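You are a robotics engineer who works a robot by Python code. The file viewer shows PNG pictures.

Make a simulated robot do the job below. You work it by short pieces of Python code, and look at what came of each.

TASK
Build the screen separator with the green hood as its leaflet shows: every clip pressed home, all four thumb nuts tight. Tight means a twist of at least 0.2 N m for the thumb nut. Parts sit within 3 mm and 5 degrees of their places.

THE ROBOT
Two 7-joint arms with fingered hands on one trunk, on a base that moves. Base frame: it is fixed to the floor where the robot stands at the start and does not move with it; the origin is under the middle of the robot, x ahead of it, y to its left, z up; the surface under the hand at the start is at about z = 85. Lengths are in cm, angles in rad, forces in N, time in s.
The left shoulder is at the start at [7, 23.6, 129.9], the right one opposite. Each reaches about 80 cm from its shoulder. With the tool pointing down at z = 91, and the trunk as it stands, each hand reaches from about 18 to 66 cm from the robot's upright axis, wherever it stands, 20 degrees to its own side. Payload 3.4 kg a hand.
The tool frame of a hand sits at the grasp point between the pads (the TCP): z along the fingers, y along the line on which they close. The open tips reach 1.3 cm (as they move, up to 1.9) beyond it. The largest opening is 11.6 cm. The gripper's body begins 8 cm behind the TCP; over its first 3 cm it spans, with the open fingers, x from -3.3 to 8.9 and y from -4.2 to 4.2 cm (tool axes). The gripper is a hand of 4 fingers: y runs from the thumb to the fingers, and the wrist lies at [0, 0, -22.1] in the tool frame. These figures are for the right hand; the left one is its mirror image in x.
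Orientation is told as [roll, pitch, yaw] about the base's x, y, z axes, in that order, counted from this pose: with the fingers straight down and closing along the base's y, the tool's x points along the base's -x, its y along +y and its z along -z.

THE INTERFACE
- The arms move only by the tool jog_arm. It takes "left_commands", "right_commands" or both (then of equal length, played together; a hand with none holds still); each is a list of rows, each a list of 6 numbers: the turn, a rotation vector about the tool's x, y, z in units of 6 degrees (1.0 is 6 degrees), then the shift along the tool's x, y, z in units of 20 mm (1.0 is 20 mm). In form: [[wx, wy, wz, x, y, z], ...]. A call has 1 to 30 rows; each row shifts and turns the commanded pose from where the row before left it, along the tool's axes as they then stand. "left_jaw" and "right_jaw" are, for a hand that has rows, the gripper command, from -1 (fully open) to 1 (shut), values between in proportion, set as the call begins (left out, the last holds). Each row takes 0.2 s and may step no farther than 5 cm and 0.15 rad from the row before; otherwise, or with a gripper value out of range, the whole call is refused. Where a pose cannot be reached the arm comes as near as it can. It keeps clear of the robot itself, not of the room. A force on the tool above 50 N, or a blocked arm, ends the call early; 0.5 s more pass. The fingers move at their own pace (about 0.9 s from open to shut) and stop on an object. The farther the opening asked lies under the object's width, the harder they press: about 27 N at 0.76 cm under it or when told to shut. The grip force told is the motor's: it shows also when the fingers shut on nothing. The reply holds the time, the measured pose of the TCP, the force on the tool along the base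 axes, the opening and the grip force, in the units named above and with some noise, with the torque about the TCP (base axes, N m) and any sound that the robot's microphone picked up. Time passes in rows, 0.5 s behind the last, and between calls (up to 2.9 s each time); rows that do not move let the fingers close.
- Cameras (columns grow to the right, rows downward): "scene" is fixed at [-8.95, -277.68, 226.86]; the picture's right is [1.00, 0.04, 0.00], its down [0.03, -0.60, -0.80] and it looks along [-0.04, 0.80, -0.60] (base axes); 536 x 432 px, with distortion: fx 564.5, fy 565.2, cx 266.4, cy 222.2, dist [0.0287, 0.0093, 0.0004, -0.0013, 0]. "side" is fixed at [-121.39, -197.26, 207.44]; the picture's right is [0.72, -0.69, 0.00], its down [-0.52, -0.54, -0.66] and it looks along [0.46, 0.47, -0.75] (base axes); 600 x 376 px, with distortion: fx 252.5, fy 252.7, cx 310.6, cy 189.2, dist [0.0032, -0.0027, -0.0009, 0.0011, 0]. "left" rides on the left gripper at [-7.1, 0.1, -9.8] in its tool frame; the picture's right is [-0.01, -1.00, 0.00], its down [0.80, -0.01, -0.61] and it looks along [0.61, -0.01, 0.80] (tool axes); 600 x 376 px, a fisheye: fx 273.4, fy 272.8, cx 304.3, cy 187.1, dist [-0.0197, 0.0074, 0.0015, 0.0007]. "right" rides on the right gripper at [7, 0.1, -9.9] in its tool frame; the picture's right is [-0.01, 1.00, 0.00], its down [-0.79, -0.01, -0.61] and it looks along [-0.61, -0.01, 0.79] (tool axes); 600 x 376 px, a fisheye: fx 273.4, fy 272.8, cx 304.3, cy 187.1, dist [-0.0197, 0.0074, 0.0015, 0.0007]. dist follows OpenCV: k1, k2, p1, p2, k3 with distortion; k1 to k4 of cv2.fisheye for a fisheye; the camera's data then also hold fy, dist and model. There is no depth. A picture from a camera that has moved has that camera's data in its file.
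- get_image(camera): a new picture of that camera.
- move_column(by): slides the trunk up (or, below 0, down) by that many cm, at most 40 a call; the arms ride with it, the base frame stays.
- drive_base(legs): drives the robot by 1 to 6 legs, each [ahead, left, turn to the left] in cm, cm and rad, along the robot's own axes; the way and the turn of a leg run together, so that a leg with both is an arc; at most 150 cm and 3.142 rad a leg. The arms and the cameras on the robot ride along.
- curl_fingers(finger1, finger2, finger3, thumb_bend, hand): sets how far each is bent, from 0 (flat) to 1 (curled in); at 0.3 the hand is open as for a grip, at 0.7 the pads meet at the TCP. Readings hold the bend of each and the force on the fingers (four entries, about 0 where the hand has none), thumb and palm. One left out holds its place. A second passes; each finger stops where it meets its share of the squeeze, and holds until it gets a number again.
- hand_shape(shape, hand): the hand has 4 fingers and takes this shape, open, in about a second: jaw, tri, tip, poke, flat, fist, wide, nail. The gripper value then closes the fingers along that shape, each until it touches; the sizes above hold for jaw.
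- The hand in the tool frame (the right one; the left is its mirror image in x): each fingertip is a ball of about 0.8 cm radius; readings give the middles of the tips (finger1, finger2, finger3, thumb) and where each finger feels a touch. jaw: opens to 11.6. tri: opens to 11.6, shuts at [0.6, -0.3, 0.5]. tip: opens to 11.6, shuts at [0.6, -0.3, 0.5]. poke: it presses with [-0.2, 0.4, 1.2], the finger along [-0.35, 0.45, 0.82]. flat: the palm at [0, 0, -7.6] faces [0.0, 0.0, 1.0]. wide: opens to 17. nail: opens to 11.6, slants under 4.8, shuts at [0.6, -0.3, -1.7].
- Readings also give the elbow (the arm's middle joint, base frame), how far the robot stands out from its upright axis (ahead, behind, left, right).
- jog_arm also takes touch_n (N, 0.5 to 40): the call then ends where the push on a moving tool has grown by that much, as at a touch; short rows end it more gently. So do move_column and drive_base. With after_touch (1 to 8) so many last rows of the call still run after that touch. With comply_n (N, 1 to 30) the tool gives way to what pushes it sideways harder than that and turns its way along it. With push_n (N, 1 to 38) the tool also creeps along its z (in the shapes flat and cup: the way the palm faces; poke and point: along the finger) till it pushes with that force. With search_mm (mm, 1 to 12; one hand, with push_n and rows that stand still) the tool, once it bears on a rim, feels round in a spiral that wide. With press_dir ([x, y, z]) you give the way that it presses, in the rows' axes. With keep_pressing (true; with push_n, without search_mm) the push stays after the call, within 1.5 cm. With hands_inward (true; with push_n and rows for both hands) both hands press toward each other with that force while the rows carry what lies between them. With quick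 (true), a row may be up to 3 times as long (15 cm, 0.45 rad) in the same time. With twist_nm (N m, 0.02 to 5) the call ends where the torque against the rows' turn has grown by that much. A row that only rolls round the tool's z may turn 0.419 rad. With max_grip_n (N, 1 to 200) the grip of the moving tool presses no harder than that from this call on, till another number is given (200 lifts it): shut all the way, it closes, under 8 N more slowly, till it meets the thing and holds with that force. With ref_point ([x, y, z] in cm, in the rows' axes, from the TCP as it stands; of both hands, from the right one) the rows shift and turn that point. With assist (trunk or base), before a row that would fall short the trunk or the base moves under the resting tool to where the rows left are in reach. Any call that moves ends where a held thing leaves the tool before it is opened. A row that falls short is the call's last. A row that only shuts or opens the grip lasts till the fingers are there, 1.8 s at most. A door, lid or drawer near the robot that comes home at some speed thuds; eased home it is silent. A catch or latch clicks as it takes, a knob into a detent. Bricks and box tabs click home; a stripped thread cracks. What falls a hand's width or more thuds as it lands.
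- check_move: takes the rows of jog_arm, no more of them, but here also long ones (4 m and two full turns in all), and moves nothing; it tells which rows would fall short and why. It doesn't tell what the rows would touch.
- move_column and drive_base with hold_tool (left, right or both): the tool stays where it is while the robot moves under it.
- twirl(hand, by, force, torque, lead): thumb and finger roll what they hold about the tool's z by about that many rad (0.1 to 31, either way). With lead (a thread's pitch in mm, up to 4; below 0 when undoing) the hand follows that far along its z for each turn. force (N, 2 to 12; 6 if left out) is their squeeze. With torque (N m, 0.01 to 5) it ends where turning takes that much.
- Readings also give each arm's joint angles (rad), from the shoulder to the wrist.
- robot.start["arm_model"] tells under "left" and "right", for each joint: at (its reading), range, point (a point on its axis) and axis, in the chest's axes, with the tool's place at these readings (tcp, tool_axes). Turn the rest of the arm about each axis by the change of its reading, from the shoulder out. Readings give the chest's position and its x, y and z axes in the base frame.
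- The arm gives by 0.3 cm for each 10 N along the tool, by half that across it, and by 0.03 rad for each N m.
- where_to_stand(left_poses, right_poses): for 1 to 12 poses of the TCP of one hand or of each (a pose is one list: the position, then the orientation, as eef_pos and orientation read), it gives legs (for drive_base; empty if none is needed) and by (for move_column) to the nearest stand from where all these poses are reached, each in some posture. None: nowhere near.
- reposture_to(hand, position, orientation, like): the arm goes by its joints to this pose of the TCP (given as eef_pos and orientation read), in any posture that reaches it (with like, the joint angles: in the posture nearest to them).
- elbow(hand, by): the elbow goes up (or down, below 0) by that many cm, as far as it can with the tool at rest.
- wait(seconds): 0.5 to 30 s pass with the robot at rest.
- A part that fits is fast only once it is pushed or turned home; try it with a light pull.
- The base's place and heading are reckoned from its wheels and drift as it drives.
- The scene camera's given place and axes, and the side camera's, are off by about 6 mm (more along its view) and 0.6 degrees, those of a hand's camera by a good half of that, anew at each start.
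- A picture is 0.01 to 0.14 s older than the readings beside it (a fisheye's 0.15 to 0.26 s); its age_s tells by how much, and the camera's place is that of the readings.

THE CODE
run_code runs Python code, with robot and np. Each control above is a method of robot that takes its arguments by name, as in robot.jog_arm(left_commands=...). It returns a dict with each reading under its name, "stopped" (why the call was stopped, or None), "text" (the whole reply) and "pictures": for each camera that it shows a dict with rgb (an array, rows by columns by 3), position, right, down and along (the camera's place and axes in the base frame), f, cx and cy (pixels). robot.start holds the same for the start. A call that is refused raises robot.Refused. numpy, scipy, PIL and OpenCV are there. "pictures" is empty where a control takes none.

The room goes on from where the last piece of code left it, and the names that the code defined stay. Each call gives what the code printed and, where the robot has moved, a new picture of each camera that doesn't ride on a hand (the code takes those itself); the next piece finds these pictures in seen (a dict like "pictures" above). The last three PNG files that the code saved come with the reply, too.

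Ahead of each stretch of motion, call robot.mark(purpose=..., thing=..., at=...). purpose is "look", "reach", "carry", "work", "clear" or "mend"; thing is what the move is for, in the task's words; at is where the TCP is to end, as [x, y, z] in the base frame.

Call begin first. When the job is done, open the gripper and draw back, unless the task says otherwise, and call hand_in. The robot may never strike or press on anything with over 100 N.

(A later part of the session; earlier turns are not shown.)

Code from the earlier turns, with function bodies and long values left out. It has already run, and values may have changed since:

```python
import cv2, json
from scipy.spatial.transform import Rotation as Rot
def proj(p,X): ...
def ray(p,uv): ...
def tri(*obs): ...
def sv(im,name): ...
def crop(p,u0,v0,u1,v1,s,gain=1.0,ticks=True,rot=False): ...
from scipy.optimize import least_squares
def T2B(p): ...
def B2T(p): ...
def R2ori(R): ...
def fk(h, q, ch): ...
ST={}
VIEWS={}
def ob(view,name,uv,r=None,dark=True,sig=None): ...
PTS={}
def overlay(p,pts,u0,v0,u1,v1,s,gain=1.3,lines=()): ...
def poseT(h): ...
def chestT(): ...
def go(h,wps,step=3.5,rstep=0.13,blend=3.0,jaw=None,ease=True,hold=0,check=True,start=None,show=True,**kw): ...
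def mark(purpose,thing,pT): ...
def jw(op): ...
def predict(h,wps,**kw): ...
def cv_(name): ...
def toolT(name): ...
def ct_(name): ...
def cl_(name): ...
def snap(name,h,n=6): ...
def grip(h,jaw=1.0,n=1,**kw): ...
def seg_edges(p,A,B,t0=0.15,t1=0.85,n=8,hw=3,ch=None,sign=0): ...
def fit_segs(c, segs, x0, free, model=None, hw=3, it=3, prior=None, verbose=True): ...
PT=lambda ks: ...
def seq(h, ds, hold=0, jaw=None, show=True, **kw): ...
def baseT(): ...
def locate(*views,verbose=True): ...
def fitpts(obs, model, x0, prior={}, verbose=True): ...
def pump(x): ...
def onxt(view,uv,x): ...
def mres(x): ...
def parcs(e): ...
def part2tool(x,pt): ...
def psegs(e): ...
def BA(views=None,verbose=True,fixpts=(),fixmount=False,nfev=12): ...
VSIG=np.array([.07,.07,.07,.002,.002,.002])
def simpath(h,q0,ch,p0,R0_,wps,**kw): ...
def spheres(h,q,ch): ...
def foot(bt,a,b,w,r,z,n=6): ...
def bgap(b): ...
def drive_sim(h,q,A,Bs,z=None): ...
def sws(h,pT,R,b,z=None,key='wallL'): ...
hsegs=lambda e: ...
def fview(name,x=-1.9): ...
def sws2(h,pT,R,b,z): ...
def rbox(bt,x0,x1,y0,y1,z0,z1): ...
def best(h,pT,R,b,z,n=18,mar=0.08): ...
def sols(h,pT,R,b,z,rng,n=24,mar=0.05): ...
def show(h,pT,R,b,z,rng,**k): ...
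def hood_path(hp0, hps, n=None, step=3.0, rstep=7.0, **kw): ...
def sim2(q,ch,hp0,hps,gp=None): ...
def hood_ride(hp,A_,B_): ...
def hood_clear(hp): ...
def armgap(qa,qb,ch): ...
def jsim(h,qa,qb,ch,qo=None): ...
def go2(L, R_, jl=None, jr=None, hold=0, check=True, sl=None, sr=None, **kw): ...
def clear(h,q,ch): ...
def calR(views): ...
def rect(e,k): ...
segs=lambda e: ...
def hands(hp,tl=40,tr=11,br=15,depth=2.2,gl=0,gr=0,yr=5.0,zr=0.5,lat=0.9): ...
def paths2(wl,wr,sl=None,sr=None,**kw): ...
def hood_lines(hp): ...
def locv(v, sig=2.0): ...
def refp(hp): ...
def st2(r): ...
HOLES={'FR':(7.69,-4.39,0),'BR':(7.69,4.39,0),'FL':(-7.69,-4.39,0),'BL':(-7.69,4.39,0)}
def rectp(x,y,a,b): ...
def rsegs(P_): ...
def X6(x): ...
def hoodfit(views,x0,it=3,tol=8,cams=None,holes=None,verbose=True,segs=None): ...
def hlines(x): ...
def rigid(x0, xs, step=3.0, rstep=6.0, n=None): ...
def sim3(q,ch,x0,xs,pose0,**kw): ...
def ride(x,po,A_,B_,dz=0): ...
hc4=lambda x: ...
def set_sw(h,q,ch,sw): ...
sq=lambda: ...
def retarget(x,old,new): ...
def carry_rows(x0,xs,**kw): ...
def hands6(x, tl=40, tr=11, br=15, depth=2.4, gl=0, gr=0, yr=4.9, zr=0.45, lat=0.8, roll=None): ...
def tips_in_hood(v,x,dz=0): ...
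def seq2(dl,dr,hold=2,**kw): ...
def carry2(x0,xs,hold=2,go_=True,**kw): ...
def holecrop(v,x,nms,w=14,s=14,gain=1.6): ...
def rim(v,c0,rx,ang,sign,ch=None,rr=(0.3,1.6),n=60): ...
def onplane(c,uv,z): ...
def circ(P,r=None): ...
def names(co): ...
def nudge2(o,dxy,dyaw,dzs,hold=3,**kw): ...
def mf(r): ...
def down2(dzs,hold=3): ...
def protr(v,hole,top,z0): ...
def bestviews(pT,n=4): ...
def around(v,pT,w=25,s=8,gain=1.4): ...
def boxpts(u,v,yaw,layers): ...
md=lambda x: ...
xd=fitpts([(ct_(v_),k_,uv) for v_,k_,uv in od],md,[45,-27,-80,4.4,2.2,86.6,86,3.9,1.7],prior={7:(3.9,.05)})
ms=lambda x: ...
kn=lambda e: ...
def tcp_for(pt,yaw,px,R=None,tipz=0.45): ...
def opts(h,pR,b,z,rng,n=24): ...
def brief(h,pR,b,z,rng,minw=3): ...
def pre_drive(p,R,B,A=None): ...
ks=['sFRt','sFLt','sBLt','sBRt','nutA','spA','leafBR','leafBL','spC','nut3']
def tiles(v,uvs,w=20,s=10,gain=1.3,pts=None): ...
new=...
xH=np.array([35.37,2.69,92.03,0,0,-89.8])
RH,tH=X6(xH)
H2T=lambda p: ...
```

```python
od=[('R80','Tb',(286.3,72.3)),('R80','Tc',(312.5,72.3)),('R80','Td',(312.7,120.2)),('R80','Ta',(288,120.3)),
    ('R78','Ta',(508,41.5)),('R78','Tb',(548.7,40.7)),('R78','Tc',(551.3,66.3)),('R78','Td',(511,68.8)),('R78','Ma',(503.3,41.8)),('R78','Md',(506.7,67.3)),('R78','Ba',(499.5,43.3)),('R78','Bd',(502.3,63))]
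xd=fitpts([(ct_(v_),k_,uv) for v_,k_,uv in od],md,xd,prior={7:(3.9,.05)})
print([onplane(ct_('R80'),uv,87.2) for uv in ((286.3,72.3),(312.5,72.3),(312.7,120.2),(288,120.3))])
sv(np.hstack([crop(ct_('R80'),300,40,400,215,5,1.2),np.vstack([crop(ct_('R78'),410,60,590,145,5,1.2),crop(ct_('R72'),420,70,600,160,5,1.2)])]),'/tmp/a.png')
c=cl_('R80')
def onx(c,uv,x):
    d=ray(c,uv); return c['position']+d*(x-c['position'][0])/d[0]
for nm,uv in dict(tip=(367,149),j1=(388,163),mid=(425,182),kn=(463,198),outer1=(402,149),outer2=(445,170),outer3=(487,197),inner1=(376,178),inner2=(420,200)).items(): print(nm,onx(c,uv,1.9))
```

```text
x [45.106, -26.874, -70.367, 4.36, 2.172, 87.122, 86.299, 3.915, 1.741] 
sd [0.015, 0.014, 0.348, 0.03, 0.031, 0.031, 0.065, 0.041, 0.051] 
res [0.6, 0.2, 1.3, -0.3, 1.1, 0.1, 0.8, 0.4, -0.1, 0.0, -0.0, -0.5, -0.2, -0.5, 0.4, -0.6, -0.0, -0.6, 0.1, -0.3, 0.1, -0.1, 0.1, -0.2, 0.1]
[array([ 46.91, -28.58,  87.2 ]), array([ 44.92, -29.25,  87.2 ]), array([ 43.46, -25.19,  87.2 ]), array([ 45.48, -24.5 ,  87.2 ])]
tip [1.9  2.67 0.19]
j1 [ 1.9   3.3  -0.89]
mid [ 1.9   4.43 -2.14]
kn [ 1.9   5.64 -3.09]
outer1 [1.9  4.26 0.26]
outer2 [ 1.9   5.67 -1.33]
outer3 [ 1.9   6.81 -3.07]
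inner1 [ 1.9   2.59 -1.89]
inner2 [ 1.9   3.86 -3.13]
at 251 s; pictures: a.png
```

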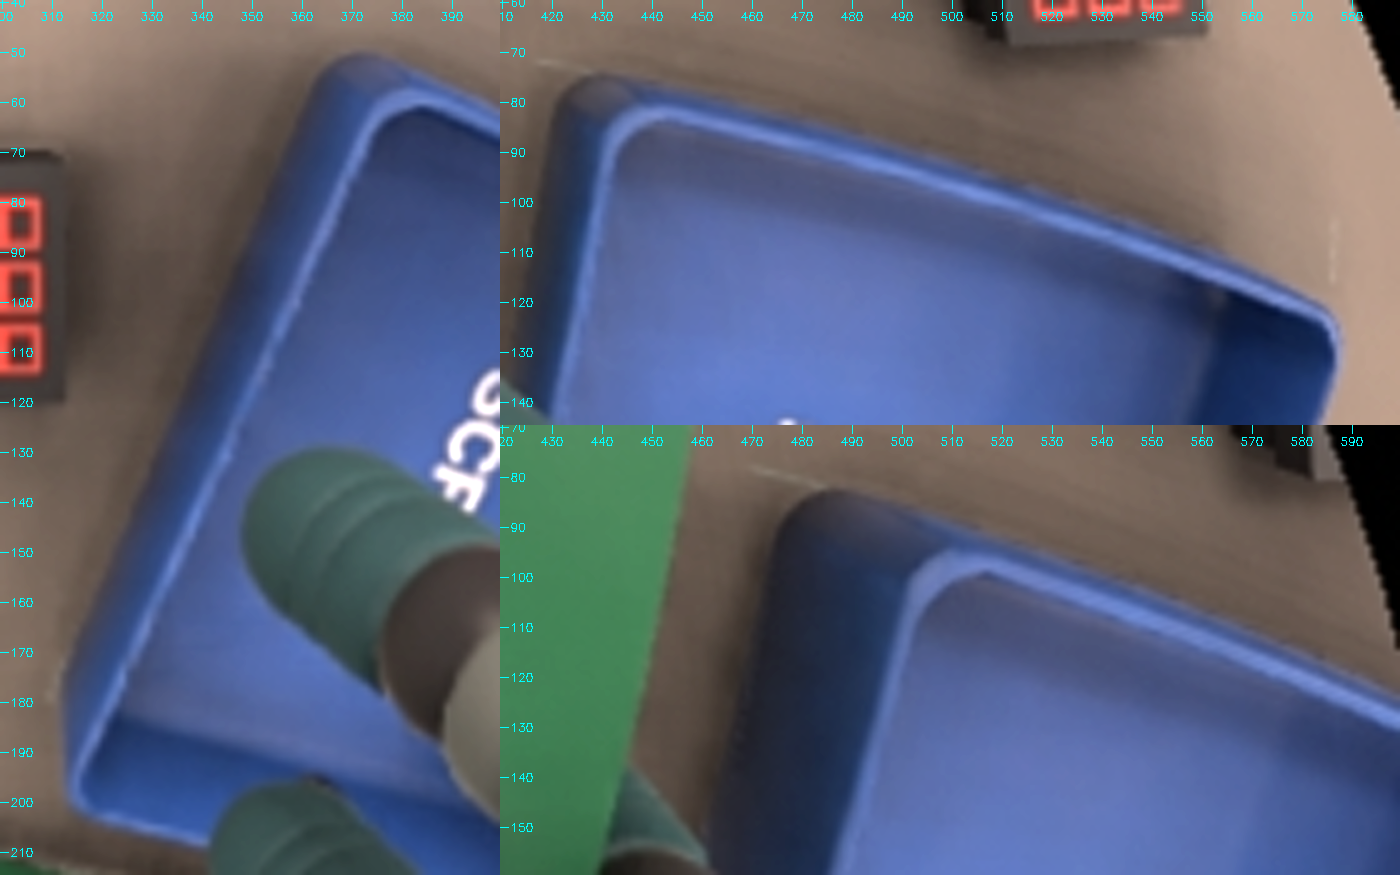

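```python
rimobs=[('R80',(371,69)),('R80',(347,122)),('R80',(321.5,181)),('R78',(445,82.5)),('R78',(500,97)),('R78',(550,113)),('R72',(520,97.5)),('R72',(560,112))]
def f_(y):
    P=np.array([onplane(ct_(v_),uv,y[2]) for v_,uv in rimobs]); return P[:,0]-(y[0]+y[1]*(P[:,1]+25))
s_=least_squares(f_,[40,0,89]); print(s_.x,s_.fun.round(2)); RIM=s_.x
def fingers(p,R,op,pairs=(-1.9,1.9)):
    y=op/2+.78; out=[]
    # tip, first joint, knuckle, root (lean from pictures)
    key=[(y,.45,.78),(y+.72+.06*(3.9-op),-.9,.9),(5.6+.42*(y-2.7),-3.3,1.15),(3.6,-8,1.3)]
    for x in pairs:
        for s in (-1,1):
            for a,b in zip(key[:-1],key[1:]):
                for t in np.linspace(0,1,5):
                    k=np.array(a)*(1-t)+np.array(b)*t; out.append(np.r_[p+R@[x,s*k[0],k[1]],k[2]])
    return np.array(out)
def rimgap(F):
    du=F[:,0]-(RIM[0]+RIM[1]*(F[:,1]+25)+.12); dz=np.maximum(0,F[:,2]-RIM[2]); return (np.hypot(du,dz)*np.where((du<0)&(dz==0),-1,1)-F[:,3]).min()
for op in (3.8,3.2,2.9):
    for yaw_,px in ((109.6,0),):
        p_,R_=tcp_for((45.11,-26.85,86.92),yaw_,px); print(op,round(rimgap(fingers(p_,R_,op)),2))
```

```text
[40.92 -0.01 88.55] [ 0.01  0.05 -0.05 -0.   -0.05 -0.03  0.05  0.02]
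3.8 -0.69
3.2 -0.63
2.9 -0.64
at 251 s; pictures: none, as the robot has not moved
```

```python
def fingers(p,R,op,pairs=(-1.9,1.9)):
    y=op/2+.78; out=[]
    key=[(y,.45,.78),(y+.62+.06*(3.9-op),-.85,.88),(5.15+.45*(y-2.7),-3.7,1.15),(3.6,-8,1.3)]
    for x in pairs:
        for s in (-1,1):
            for a,b in zip(key[:-1],key[1:]):
                for t in np.linspace(0,1,5):
                    k=np.array(a)*(1-t)+np.array(b)*t; out.append(np.r_[p+R@[x,s*k[0],k[1]],k[2]])
    return np.array(out)
dC=np.array([45.17,-26.88]); dyaw=-70.6; ex=np.array([np.cos(np.radians(dyaw)),np.sin(np.radians(dyaw))])
pG,RG=tcp_for(np.r_[dC+0.4*ex,86.9],dyaw+180,-1.9); print(pG,[round(rimgap(fingers(pG+[0,0,dz],RG,op)),2) for op in (2.9,2.15) for dz in (0,1,2,3)])
mark('reach','display',pG)
r=go('right',[(pG+[0,0,3.0],RG)],jaw=jw(2.9),hold=2,start=toolT('R80'))
snap('R81','right')
sv(crop(ct_('R81'),200,60,440,260,5,1.4),'/tmp/a.png'); print(ST['right_fingertips'])
```

```text
[ 45.93 -29.05  87.35] [np.float64(0.13), np.float64(0.75), np.float64(1.24), np.float64(1.75), np.float64(0.31), np.float64(0.93), np.float64(1.53), np.float64(2.05)]
right t 251.9 T [ 46.1  -29.11  90.35] rpyT [ -0.06   0.06 109.03] F [-0.6  -0.07 -0.1 ] M [ 0.02 -0.03  0.01] open 2.88 gf 0.1 ff [0.1, 0.0, 0.1, 0.1, 0.0, 0.0]
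    q [ 1.12  0.85 -1.88  1.66 -1.99  0.98  0.65] sw 79 elbT [ 30.09 -48.24 130.2 ] {'leaf': (4.5, 'tip'), 'wallL': (66.4, 'upper'), 'wallB': (36.5, 'knuckle'), 'stud': (20.5, 'hand')} chestT [  5.57  -5.79 139.97] hd 0.2
     ['left_mean force: [0.52, 0.05, -0.58]', 'right_mean force: [0.45, -0.16, -0.96]', "right joints allow a turn about the tool's z of: [2.443, -3.665]", 'stops so far: 1']
[[1.92, 2.21, 0.46], [-1.87, 2.24, 0.42], [-1.97, -2.18, 0.6], [1.9, -2.28, 0.43]]
at 252 s; pictures: scene, side, a.png
```

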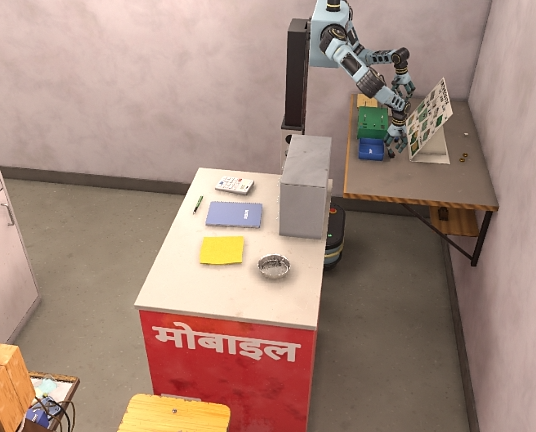

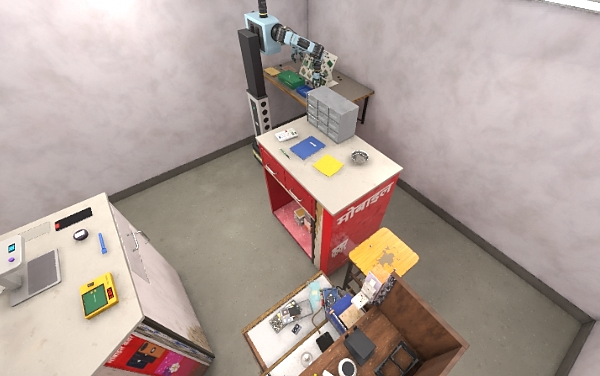

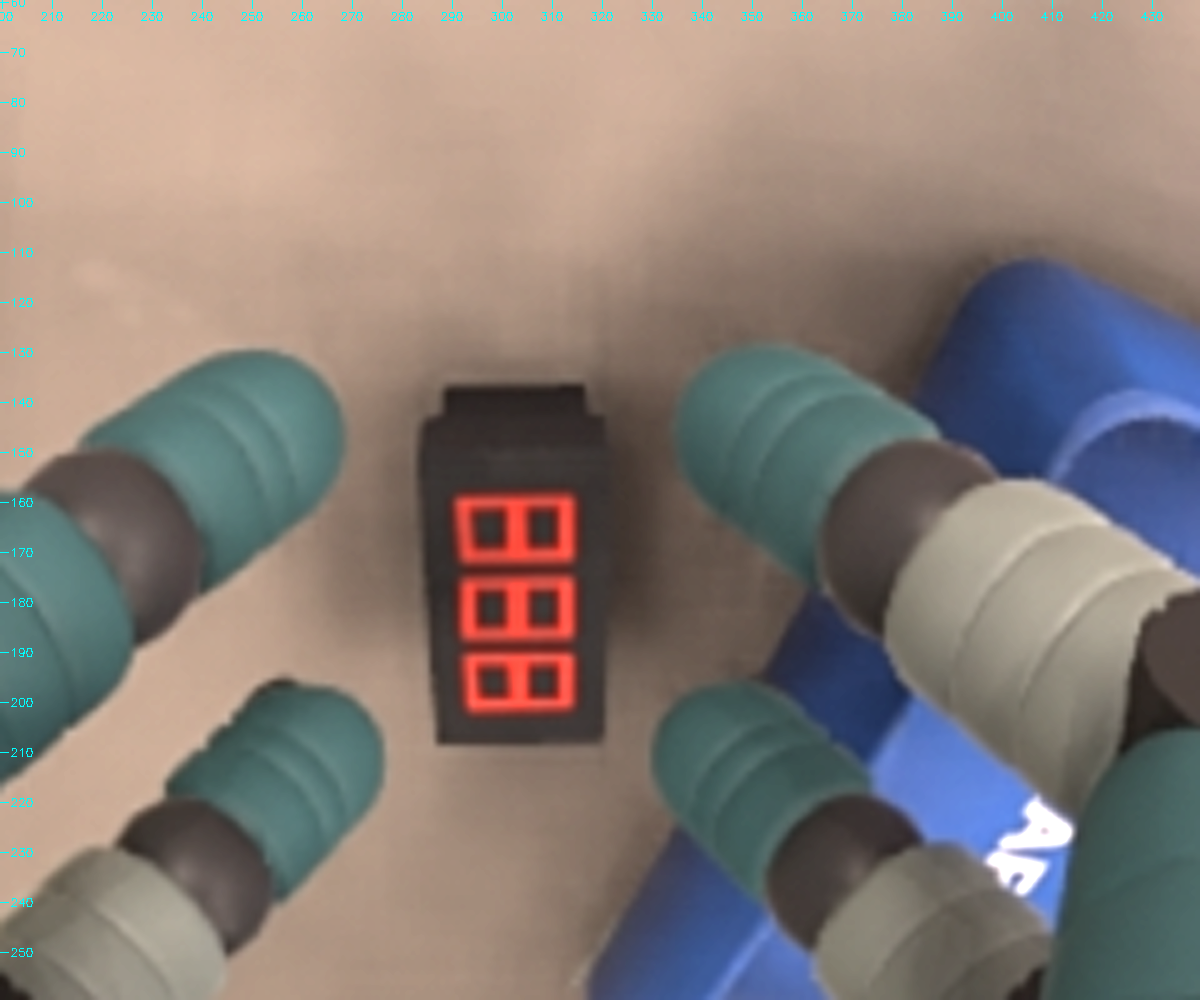

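```python
o81=[('Bb',(288.6,136.6)),('Bc',(316.8,136.6)),('Mb',(283.8,142.6)),('Mc',(320.7,142.6)),('Tb',(283.2,149.8)),('Tc',(321.7,149.8)),('Td',(320.7,208.3)),('Ta',(287,208.3))]
md2=lambda x:boxpts(x[0],x[1],x[2],dict(T=(x[3],x[4],x[5]),M=(x[3],x[4],x[6]),B=(x[7],x[8],x[9])))
xd2=fitpts([(ct_('R81'),k_,uv) for k_,uv in o81],md2,np.r_[xd,85.1],prior={3:(4.36,.04),4:(2.16,.03),7:(3.9,.03),8:(1.72,.04),9:(85.1,.3)})
print(toolT('R81')[0])
```

```text
x [45.405, -26.916, -70.459, 4.336, 2.149, 86.746, 85.903, 3.904, 1.736, 84.707] 
sd [0.028, 0.078, 0.274, 0.036, 0.022, 0.115, 0.139, 0.03, 0.029, 0.168] 
res [-0.0, 0.3, -0.2, -0.1, 0.2, 0.3, 0.4, -0.3, -0.1, 0.2, 0.2, -0.4, -0.5, -0.1, 0.0, 0.3, -0.2, -0.2, 0.1, 0.2, -0.5]
[ 46.14 -29.05  90.37]
at 252 s; pictures: none, as the robot has not moved
```

```python
def digit_box(v,uv0,uv1):
    # sub-pixel outer edges of the red digits
    im=VIEWS[v]['p']['rgb'].astype(float); red=im[...,0]-im[...,1:].mean(2); return red
def shifted(c,d):
    c=dict(c); c['position']=c['position']+d; return c
od80=[o for o in od if o[0]=='R80']
def f_(y):
    M=md2(y[:10]); out=[]
    for v_,k_,uv in od80: out.append(proj(ct_('R80'),M[k_])-uv)
    for k_,uv in o81: out.append(proj(shifted(ct_('R81'),y[10:13]),M[k_])-uv)
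    for v_,k_,uv in od:
        if v_=='R78': out.append(proj(shifted(ct_('R78'),y[13:16]),M[k_])-uv)
    return np.r_[np.concatenate(out)/.35,y[10:13]/.12,y[13:16]/.15,(y[7]-3.9)/.05]
s_=least_squares(f_,np.r_[xd2,np.zeros(6)],loss='soft_l1'); print(s_.x.round(2).tolist()); print(np.sqrt(np.diag(np.linalg.inv(s_.jac.T@s_.jac))).round(2).tolist())
print(poseT('right')[0],toolT('R81')[0],B2T(fk('right',np.array(ST['right_joint angles']),chestT())[0]))
# fingertips in the picture as a check of the camera mount
c=cl_('R81'); sv(overlay(c,{str(i):np.array(t) for i,t in enumerate([[1.9,2.22,.47],[-1.9,2.22,.47],[1.9,-2.22,.47],[-1.9,-2.22,.47]])},220,110,400,250,6,1.4),'/tmp/a.png')
```

```text
[45.16, -26.78, -70.54, 4.38, 2.17, 86.88, 86.03, 3.9, 1.76, 84.78, -0.22, 0.05, 0.24, 0.08, 0.14, -0.19]
[0.03, 0.08, 0.19, 0.05, 0.03, 0.25, 0.26, 0.05, 0.04, 0.31, 0.03, 0.07, 0.16, 0.05, 0.22, 0.17]
[ 46.1  -29.11  90.35] [ 46.14 -29.05  90.37] [ 46.11 -28.88  90.6 ]
at 252 s; pictures: a.png
```

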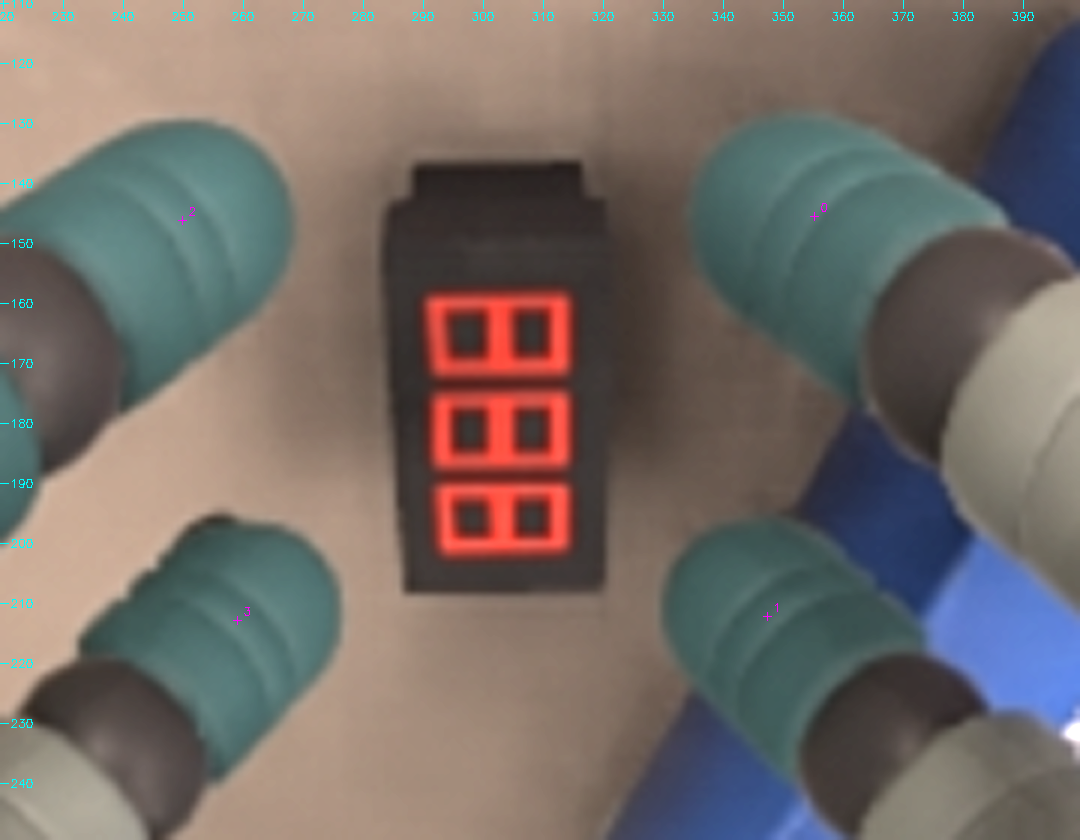

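```python
r=seq('right',[[.03,0,-.6],[.05,0,-1.2],[0,0,-1.0],[0,0,-.53]],hold=1)
r=grip('right',jw(1.0),max_grip_n=22)
snap('R82','right')
sv(crop(ct_('R82'),220,120,400,270,6,1.5),'/tmp/a.png')
```

```text
right t 253.7 T [ 46.22 -29.13  86.98] rpyT [  0.    -0.06 109.66] F [0.07 0.21 0.4 ] M [ 0.01  0.04 -0.02] open 2.9 gf 0.1 ff [0.1, 0.7, 0.1, 0.0, 0.0, 0.0]
    q [ 1.06  0.78 -1.89  1.53 -2.    0.91  0.62] sw 78 elbT [ 30.44 -46.91 128.34] {'leaf': (2.7, 'tip'), 'wallL': (66.3, 'upper'), 'wallB': (36.5, 'knuckle'), 'stud': (20.1, 'hand')} chestT [  5.59  -5.76 139.97] hd 0.2
     ['right_touch: [-, [-2.15, 4.5, -2.01], -, -]', "right joints allow a turn about the tool's z of: [2.443, -3.665]", 'stops so far: 1']
right t 255.1 T [ 46.04 -29.13  86.95] rpyT [ -0.11   0.   109.66] F [-0.42  0.15  0.5 ] M [0.02 0.02 0.01] open 1.32 gf 12.2 ff [0.0, 10.6, 10.5, 0.0, 0.1, 0.0]
    q [ 1.06  0.78 -1.89  1.53 -2.    0.91  0.62] sw 77 elbT [ 30.56 -46.6  128.67] {'leaf': (2.7, 'tip'), 'wallL': (66.3, 'upper'), 'wallB': (36.4, 'knuckle'), 'stud': (20.3, 'hand')} chestT [  5.58  -5.78 139.97] hd 0.2
     ['left_mean force: [0.05, -0.11, -0.07]', 'right_mean force: [-0.06, -0.13, -0.08]', 'right_touch: [-, [-1.91, 1.07, 0.39], [-1.91, -1.04, 0.38], -]', "right joints allow a turn about the tool's z of: [2.443, -3.665]", 'stops so far: 1']
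    tips [[1.89, 0.57, -0.03], [-1.83, 1.71, 0.36], [-1.94, -1.59, 0.37], [1.92, -0.6, 0.09]]
at 255 s; pictures: scene, side, a.png
```

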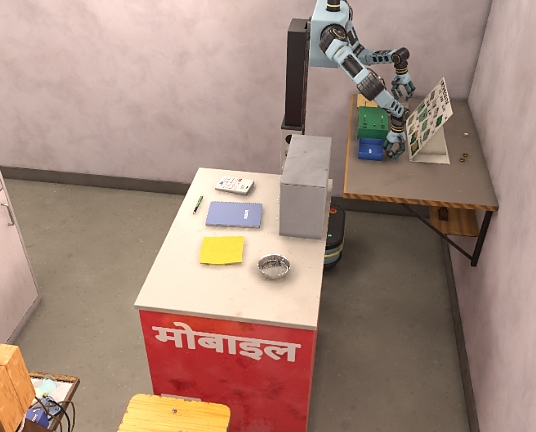

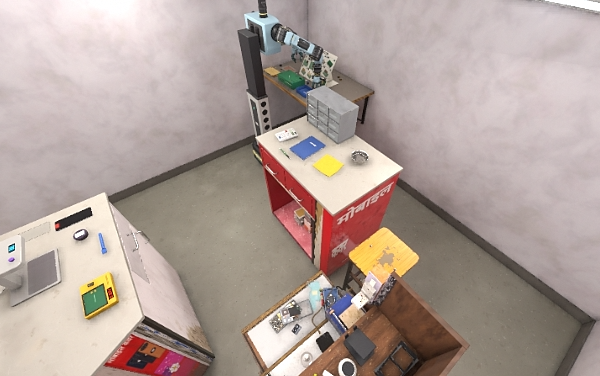

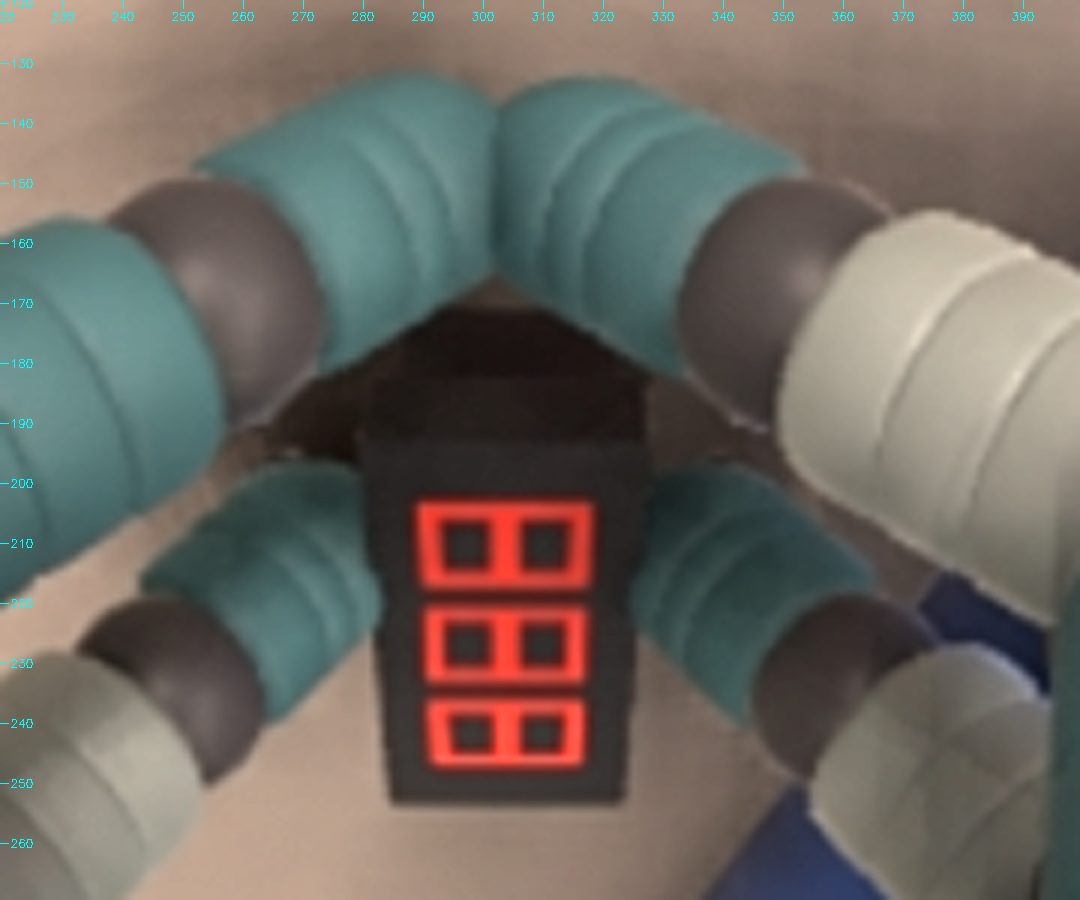

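```python
DISP=dict(T=(4.36,2.16,0),M=(4.36,2.16,-.83),B=(3.9,1.74,-2.05))
SWI=dict(R=(1.83,1.2,.28),T=(2.27,1.53,0),M=(2.27,1.53,-.82),B=(1.9,1.22,-1.82))
def boxmodel(layers):
    P0=boxpts(0,0,0,layers)
    def m(x):
        R,t=X6(x[:6]); return {k:R@p+t for k,p in P0.items()}
    return m
def boxlines(layers,x):
    M=boxmodel(layers)(x); return [[M[n+c] for c in 'abcda'] for n in layers]
def digits(v,box):
    u0,v0,u1,v1=box; im=VIEWS[v]['p']['rgb'][v0:v1,u0:u1].astype(float); red=im[...,0]-im[...,1:].mean(2); return red
# edges of the held display, fitted in the table frame of the view
def box_segs(layers,sel):
    P0=boxpts(0,0,0,layers); return [(P0[a],P0[b],t0,t1) for a,b,t0,t1 in sel]
selD=[('Ta','Td',.1,.9),('Ta','Tb',.03,.3),('Td','Tc',.03,.3),('Tb','Tc',.1,.9),('Bb','Bc',.3,.7)]
x0=np.array([45.3,-26.9,86.85,0,0,-70.4])
o82=[('Tb',(279.3,193)),('Tc',(328,192.5)),('Td',(323.3,253.5)),('Ta',(284.6,253.7))]
xq=fitpts([(ct_('R82'),k_,uv) for k_,uv in o82],boxmodel(DISP),x0,prior={3:(0,2),4:(0,2)})
xq,_=fit_segs(ct_('R82'),box_segs(DISP,selD),xq,[0,1,2,3,4,5],hw=2,prior={3:(0,2),4:(0,2)})
def inhand(v,x):
    P,R=toolT(v); Rp,t=X6(x); return R.T@(t-P),R.T@Rp
def tool_for(tp,Rp,pT,yaw,rx=0,ry=0):
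    Rw,t=X6([*pT,rx,ry,yaw]); R=Rw@Rp.T; return t-R@tp,R
tpD,RpD=inhand('R82',xq); print(tpD,np.degrees(Rot.from_matrix(RpD@np.diag([1,-1,-1])).as_euler('xyz')))
sv(overlay(ct_('R82'),{},260,150,350,270,8,1.8,lines=boxlines(DISP,xq)),'/tmp/a.png')
wC=H2T([13.10,4.77,0]); print(wC)
pW,RW=tool_for(tpD,RpD,wC+[0,0,2.05+1.3],-89.8); print(pW,np.degrees(R2ori(RW)))
p0_,Rh=toolT('R82')
wp=[(p0_+[.3,0,4],Rh),(np.array([43.5,-20,pW[2]+1.2]),RW),(pW+[0,0,.6],RW),(pW,RW)]
predict('right',wp)
```

```text
x [45.298, -26.881, 86.999, 0.309, -0.462, -70.496] 
sd [0.028, 0.074, 0.081, 0.755, 0.569, 0.269] 
res [0.1, -0.1, -0.1, 0.1, 0.1, -0.1, -0.1, 0.1, 0.1, -0.1]
fit [45.322, -26.907, 87.052, -0.985, -0.685, -70.149] res [-0.02, -0.03, 0.03, 0.01, -0.01] sd [0.06, 0.11, 0.11, 0.23, 0.21]
[-2.35  0.01 -0.08] [-1.1   0.7  -0.22]
[ 40.19 -10.39  92.03]
[ 40.2  -12.75  95.27] [-1.1  -0.71 90.  ]
pred q [ 1.1   0.54 -1.8   1.87 -2.14  1.25  1.47] sw 96 {'leaf': (3.4, 'tip'), 'wallL': (51.3, 'hand'), 'wallB': (36.3, 'knuckle'), 'stud': (5.7, 'tip')}
at 255 s; pictures: a.png
```

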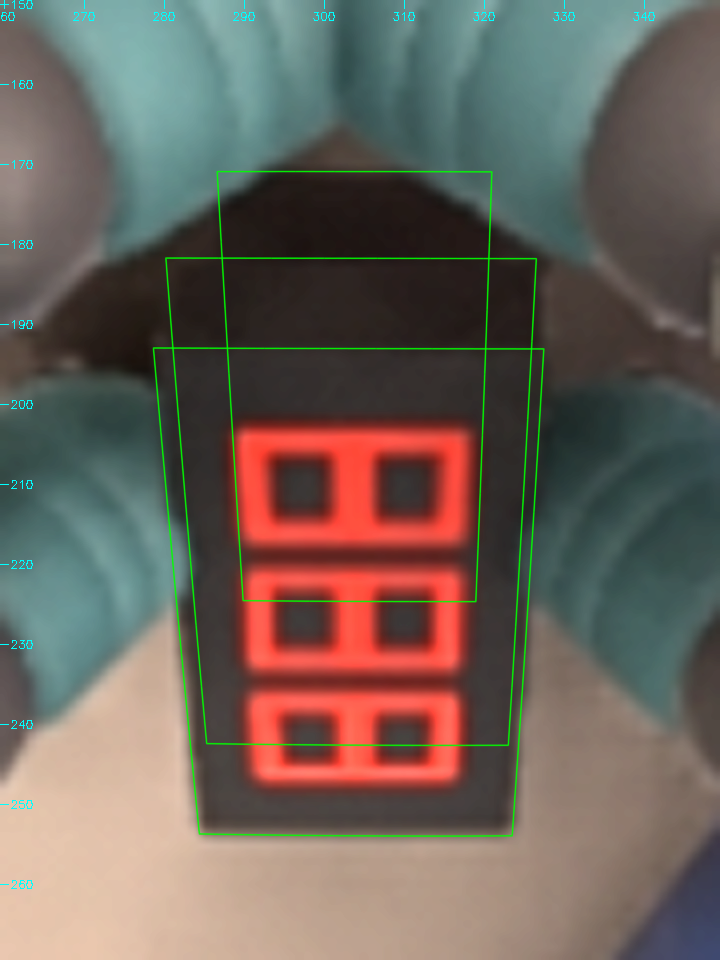

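```python
xq[3:5]=0; tpD,RpD=inhand('R82',xq); pW,RW=tool_for(tpD,RpD,wC+[0,0,2.05+1.3],-89.8)
mark('carry','display',pW-[0,0,2.1])
wp=[(p0_+[.4,0,4],Rh),(np.array([44.5,-21.5,pW[2]+.8]),Rot.from_rotvec([0,0,-.17]).as_matrix()@Rh),(pW+[0,0,.8],RW),(pW,RW)]
r=go('right',wp,step=2.6,blend=2,hold=2,start=toolT('R82'))
snap('R83','right')
ks=['sFRt','sFLt','sBLt','sBRt','oBR','oFR','oBL','oFL','shaft','nutA','spA','leafBR','leafBL','spC','nut3']
def rect(c,l,w,z=0): return [H2T([c[0]+sx*l/2,c[1]+sy*w/2,z]) for sx,sy in ((-1,1),(1,1),(1,-1),(-1,-1),(-1,1))]
HL=[rect((13.10,4.77),3.98,1.79),rect((11.49,-4.2),1.3,2.0),rect((14.7,-4.21),1.33,1.99),rect((3.51,0),26.02,15)]
sv(overlay(ct_('R83'),PT(ks),150,60,600,340,3,1.3,lines=HL),'/tmp/a.png')
```

```text
right t 257.9 T [ 40.39 -12.78  95.33] rpyT [-0.06  0.06 89.89] F [0.78 0.2  0.4 ] M [0.01 0.02 0.01] open 1.3 gf 11.3 ff [0.0, 10.5, 10.5, 0.1, 0.1, 0.0]
    q [ 1.13  0.53 -1.83  1.85 -2.1   1.25  1.47] sw 95 elbT [ 34.71 -40.75 128.41] {'leaf': (12.5, 'tip'), 'wallL': (51.2, 'hand'), 'wallB': (42.8, 'knuckle'), 'stud': (5.9, 'tip')} chestT [  5.5   -5.86 139.88] hd 0.2
     ['left_mean force: [0.07, 0.23, 0.11]', 'right_mean force: [0.35, 0.42, -0.1]', 'right_touch: [-, [-1.93, 1.12, 0.49], [-1.88, -1.05, 0.35], -]', "right joints allow a turn about the tool's z of: [2.094, -4.712]", 'stops so far: 1']
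at 258 s; pictures: scene, side, a.png
```

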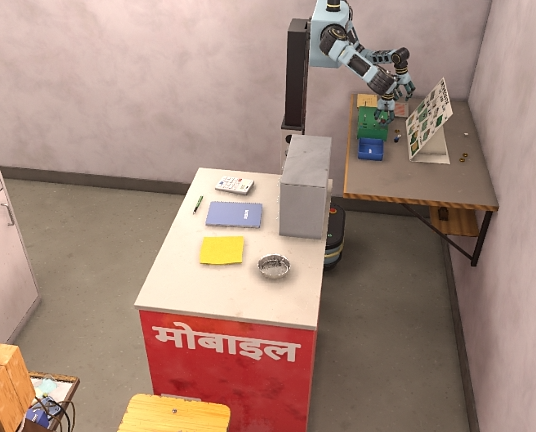

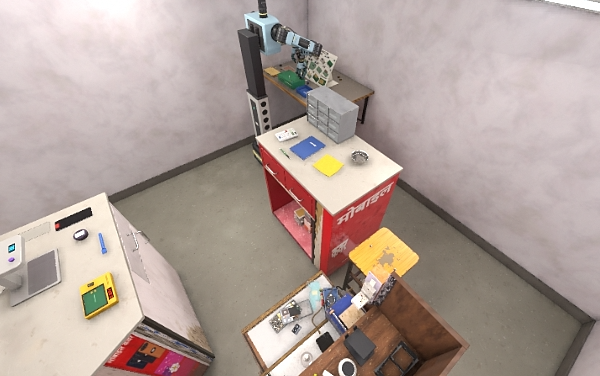

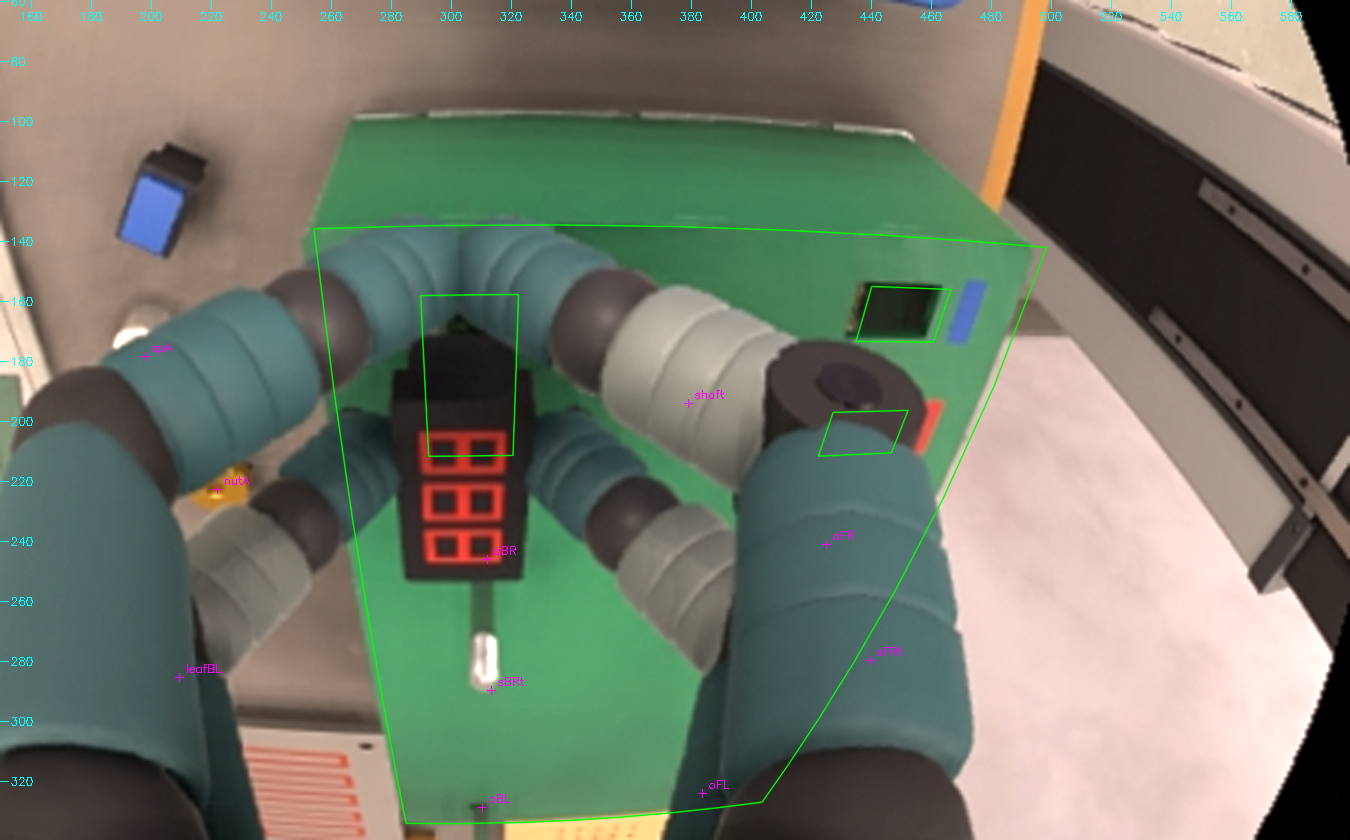

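```python
def hseg(name,t0=.15,t1=.85):
    E=dict(front=((-9.5,-7.5,0),(16.52,-7.5,0)),back=((-9.5,7.5,0),(16.52,7.5,0)),left=((-9.5,-7.5,0),(-9.5,7.5,0)),right=((16.52,-7.5,0),(16.52,7.5,0)))
    for k,(c,l,w) in dict(win=((13.10,4.77),3.98,1.79),red=((11.49,-4.2),1.3,2.0),blue=((14.7,-4.21),1.33,1.99)).items():
        x0,x1,y0,y1=c[0]-l/2,c[0]+l/2,c[1]-w/2,c[1]+w/2
        E[k+'F']=((x0,y0,0),(x1,y0,0)); E[k+'B']=((x0,y1,0),(x1,y1,0)); E[k+'L']=((x0,y0,0),(x0,y1,0)); E[k+'R']=((x1,y0,0),(x1,y1,0))
    return (*map(np.array,E[name]),t0,t1)
HP={k:RH.T@(B2T(PTS[k])-tH) for k in ('sFRt','sFLt','sBLt','sBRt','oBR','oFR','oBL','oFL','shaft','nutA','spA','spB','leafBR','leafBL','spC')}
GREEN=[-1,1.6,-.6]
def hoodloc(v,segs,pts={},x0=None,hw=5,zs=.25,ts=.3,verbose=True):
    c=ct_(v); x=np.array(xH if x0 is None else x0,float); SG=[hseg(*s) if isinstance(s,tuple) else hseg(s) for s in segs]
    for it in range(4):
        R,t=X6(x); rays=[]
        for A,B,t0,t1 in (SG if it>0 or not pts else []):
            E,m=seg_edges(c,R@A+t,R@B+t,t0,t1,hw=hw if it<=1 else 2,ch=GREEN); rays.append(np.array([ray(c,e) for e in E]))
        def res(y):
            R,t=X6(y); o=[]
            for (A,B,_,_),rs in zip(SG,rays):
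                n=np.cross(R@A+t-c['position'],R@B+t-c['position']); n/=np.linalg.norm(n); o.append(rs@n*273/1.0)
            for k,uv in pts.items(): o.append((proj(c,R@HP[k]+t)-uv)/.4)
            o.append((y-xH)/[.5,.5,zs,ts,ts,.8]); return np.concatenate(o)
        s=least_squares(res,x,loss='soft_l1',f_scale=1.0); x=s.x
    n=8*len(SG)
    if verbose: print(v,'hood',x.round(2).tolist(),'d',(x-xH).round(2).tolist(),'seg',s.fun[:n].reshape(-1,8).mean(1).round(1).tolist(),'pts',(s.fun[n:-6]*.4).round(1).tolist())
    return x
def hood_lines(x):
    R,t=X6(x); return [[R@(RH.T@(p-tH))+t for p in ln] for ln in HL]
sv(np.hstack([crop(ct_('R83'),420,130,510,220,7,1.3),crop(ct_('R83'),260,250,350,340,7,1.3)]),'/tmp/a.png')
```

```text
at 258 s; pictures: a.png
```

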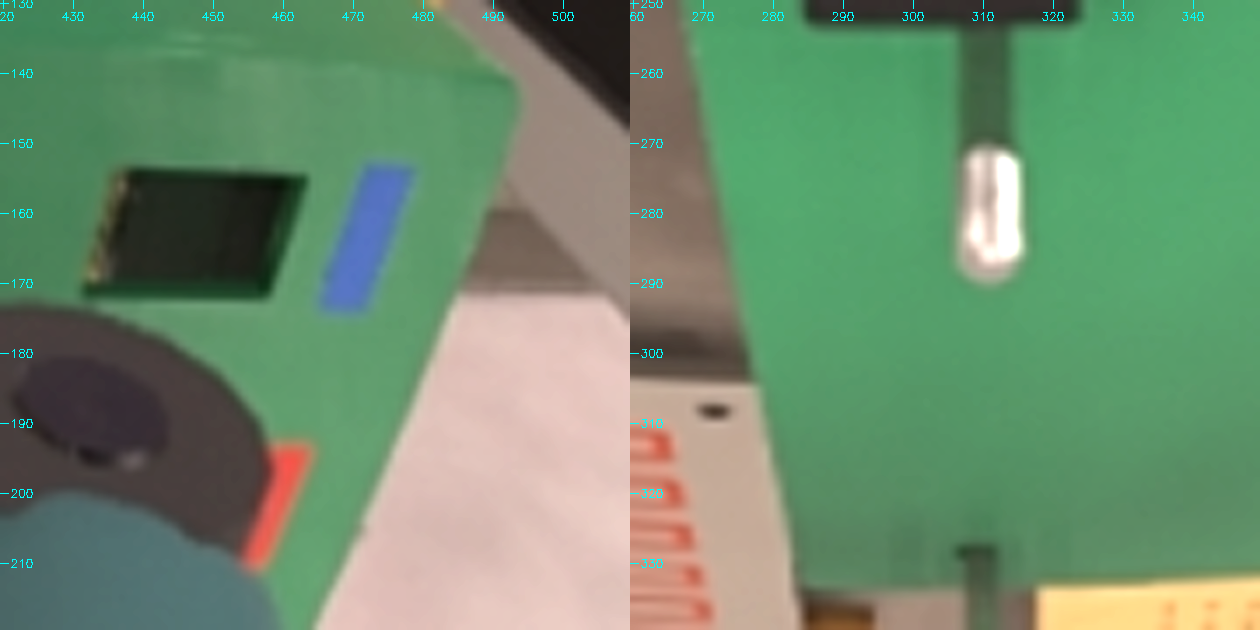

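```python
GREEN=None
for k_,(c_,l_,w_) in dict(win=((13.10,4.77),3.98,1.79),red=((11.49,-4.2),1.3,2.0),blue=((14.7,-4.21),1.33,1.99)).items():
    for nm,(sx,sy) in dict(BL=(-1,1),BR=(1,1),FR=(1,-1),FL=(-1,-1)).items(): HP[k_+nm]=np.array([c_[0]+sx*l_/2,c_[1]+sy*w_/2,0])
xv_=hoodloc('R83',[('front',.75,.95),('back',.05,.6),('left',.5,.68),'blueF','blueL','blueR'],dict(blueBR=(436.5,153.3),blueFR=(463.7,154.7),blueFL=(458.2,172.2),blueBL=(431,172),sBRt=(310.8,288.3),oBL=(309,328.4)),hw=3)
P_,R_=toolT('R83'); x0=np.r_[P_+R_@tpD,np.degrees(Rot.from_matrix(R_@RpD).as_euler('xyz'))]
xq2,_=fit_segs(ct_('R83'),box_segs(DISP,[('Ta','Td',.1,.9),('Ta','Tb',.03,.3),('Td','Tc',.03,.3),('Tb','Tc',.1,.9),('Mb','Tb',.2,.8),('Mc','Tc',.2,.8),('Bb','Bc',.35,.65)]),x0,[0,1,2,3,4,5],hw=2,prior={3:(x0[3],1),4:(x0[4],1)})
print('expected',x0.round(2)); R_,t_=X6(xv_); print('window',R_@[13.10,4.77,0]+t_, 'body bottom',part2tool(xq2,[0,0,-2.05]))
sv(overlay(ct_('R83'),{},240,120,510,340,5,1.3,lines=hood_lines(xv_)+boxlines(DISP,xq2)),'/tmp/a.png')
```

```text
R83 hood [35.55, 2.65, 91.99, -0.0, 0.14, -89.71] d [0.18, -0.04, -0.04, -0.0, 0.14, 0.09] seg [-0.0, -0.1, 0.0, 0.1, -0.2, 0.1] pts [0.4, 0.3, -0.1, -0.1, -0.4, 0.0, 0.8, 0.0, -0.3, 0.1, 0.0, -0.1]
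fit [40.333, -10.389, 95.327, 1.007, -0.839, -90.309] res [-0.01, -0.24, 0.18, -0.02, -0.22, 0.21, -0.42] sd [0.11, 0.15, 0.09, 0.31, 0.09, 0.16, 0.76]
expected [ 40.35 -10.46  95.42  -0.04  -0.07 -89.92]
window [ 40.38 -10.42  91.95] body bottom [ 40.37 -10.42  93.28]
at 258 s; pictures: a.png
```

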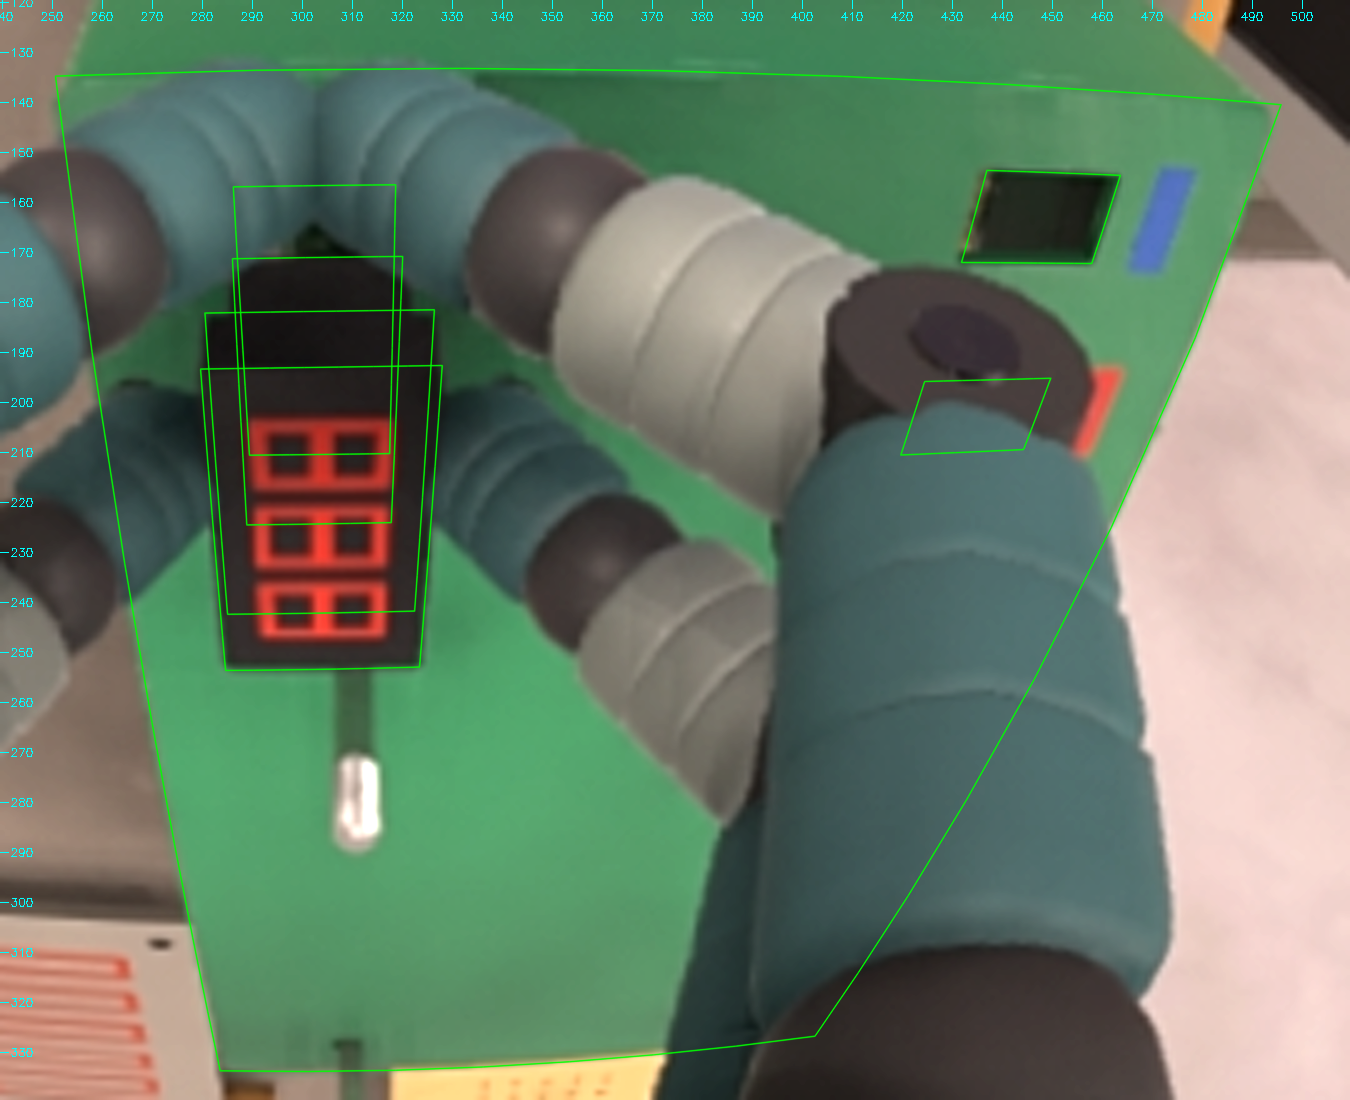

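```python
r=seq('right',[([.02,0,-.5],[0,0,.35]),[0,0,-.5],[0,0,-.25],[0,0,-.2],[0,0,-.2],[0,0,-.2],[0,0,-.2]],hold=2,touch_n=3)
snap('R84','right')
sv(crop(ct_('R84'),240,120,400,280,6,1.6),'/tmp/a.png')
```

```text
right t 259.6 T [ 40.37 -12.67  93.98] rpyT [-0.06 -0.06 89.89] F [-0.17 -0.22  1.7 ] M [0.05 0.01 0.01] open 1.36 gf 11.1 ff [0.1, 11.2, 10.9, 0.1, 0.0, 0.0]
    q [ 1.1   0.51 -1.83  1.81 -2.12  1.23  1.46] sw 95 elbT [ 34.27 -40.19 127.96] {'leaf': (11.8, 'tip'), 'wallL': (51.2, 'hand'), 'wallB': (42.8, 'knuckle'), 'stud': (5.6, 'knuckle')} chestT [  5.49  -5.84 139.87] hd 0.2
    STOPPED: stopped in row 6 (right hand): the force on the tool changed by as much as was asked; the commanded pose now lies on the row's line, as far along as the tool got
     ['right_touch: [-, [-1.91, 1.06, 0.35], [-1.83, -1.08, 0.41], -]', "right joints allow a turn about the tool's z of: [2.094, -4.712]", 'stops so far: 1', "stopped in row 6 (right hand): the force on the tool changed by as much as was asked; the commanded pose now lies on the row's line, as far along as the tool got"]
at 260 s; pictures: scene, side, a.png
```

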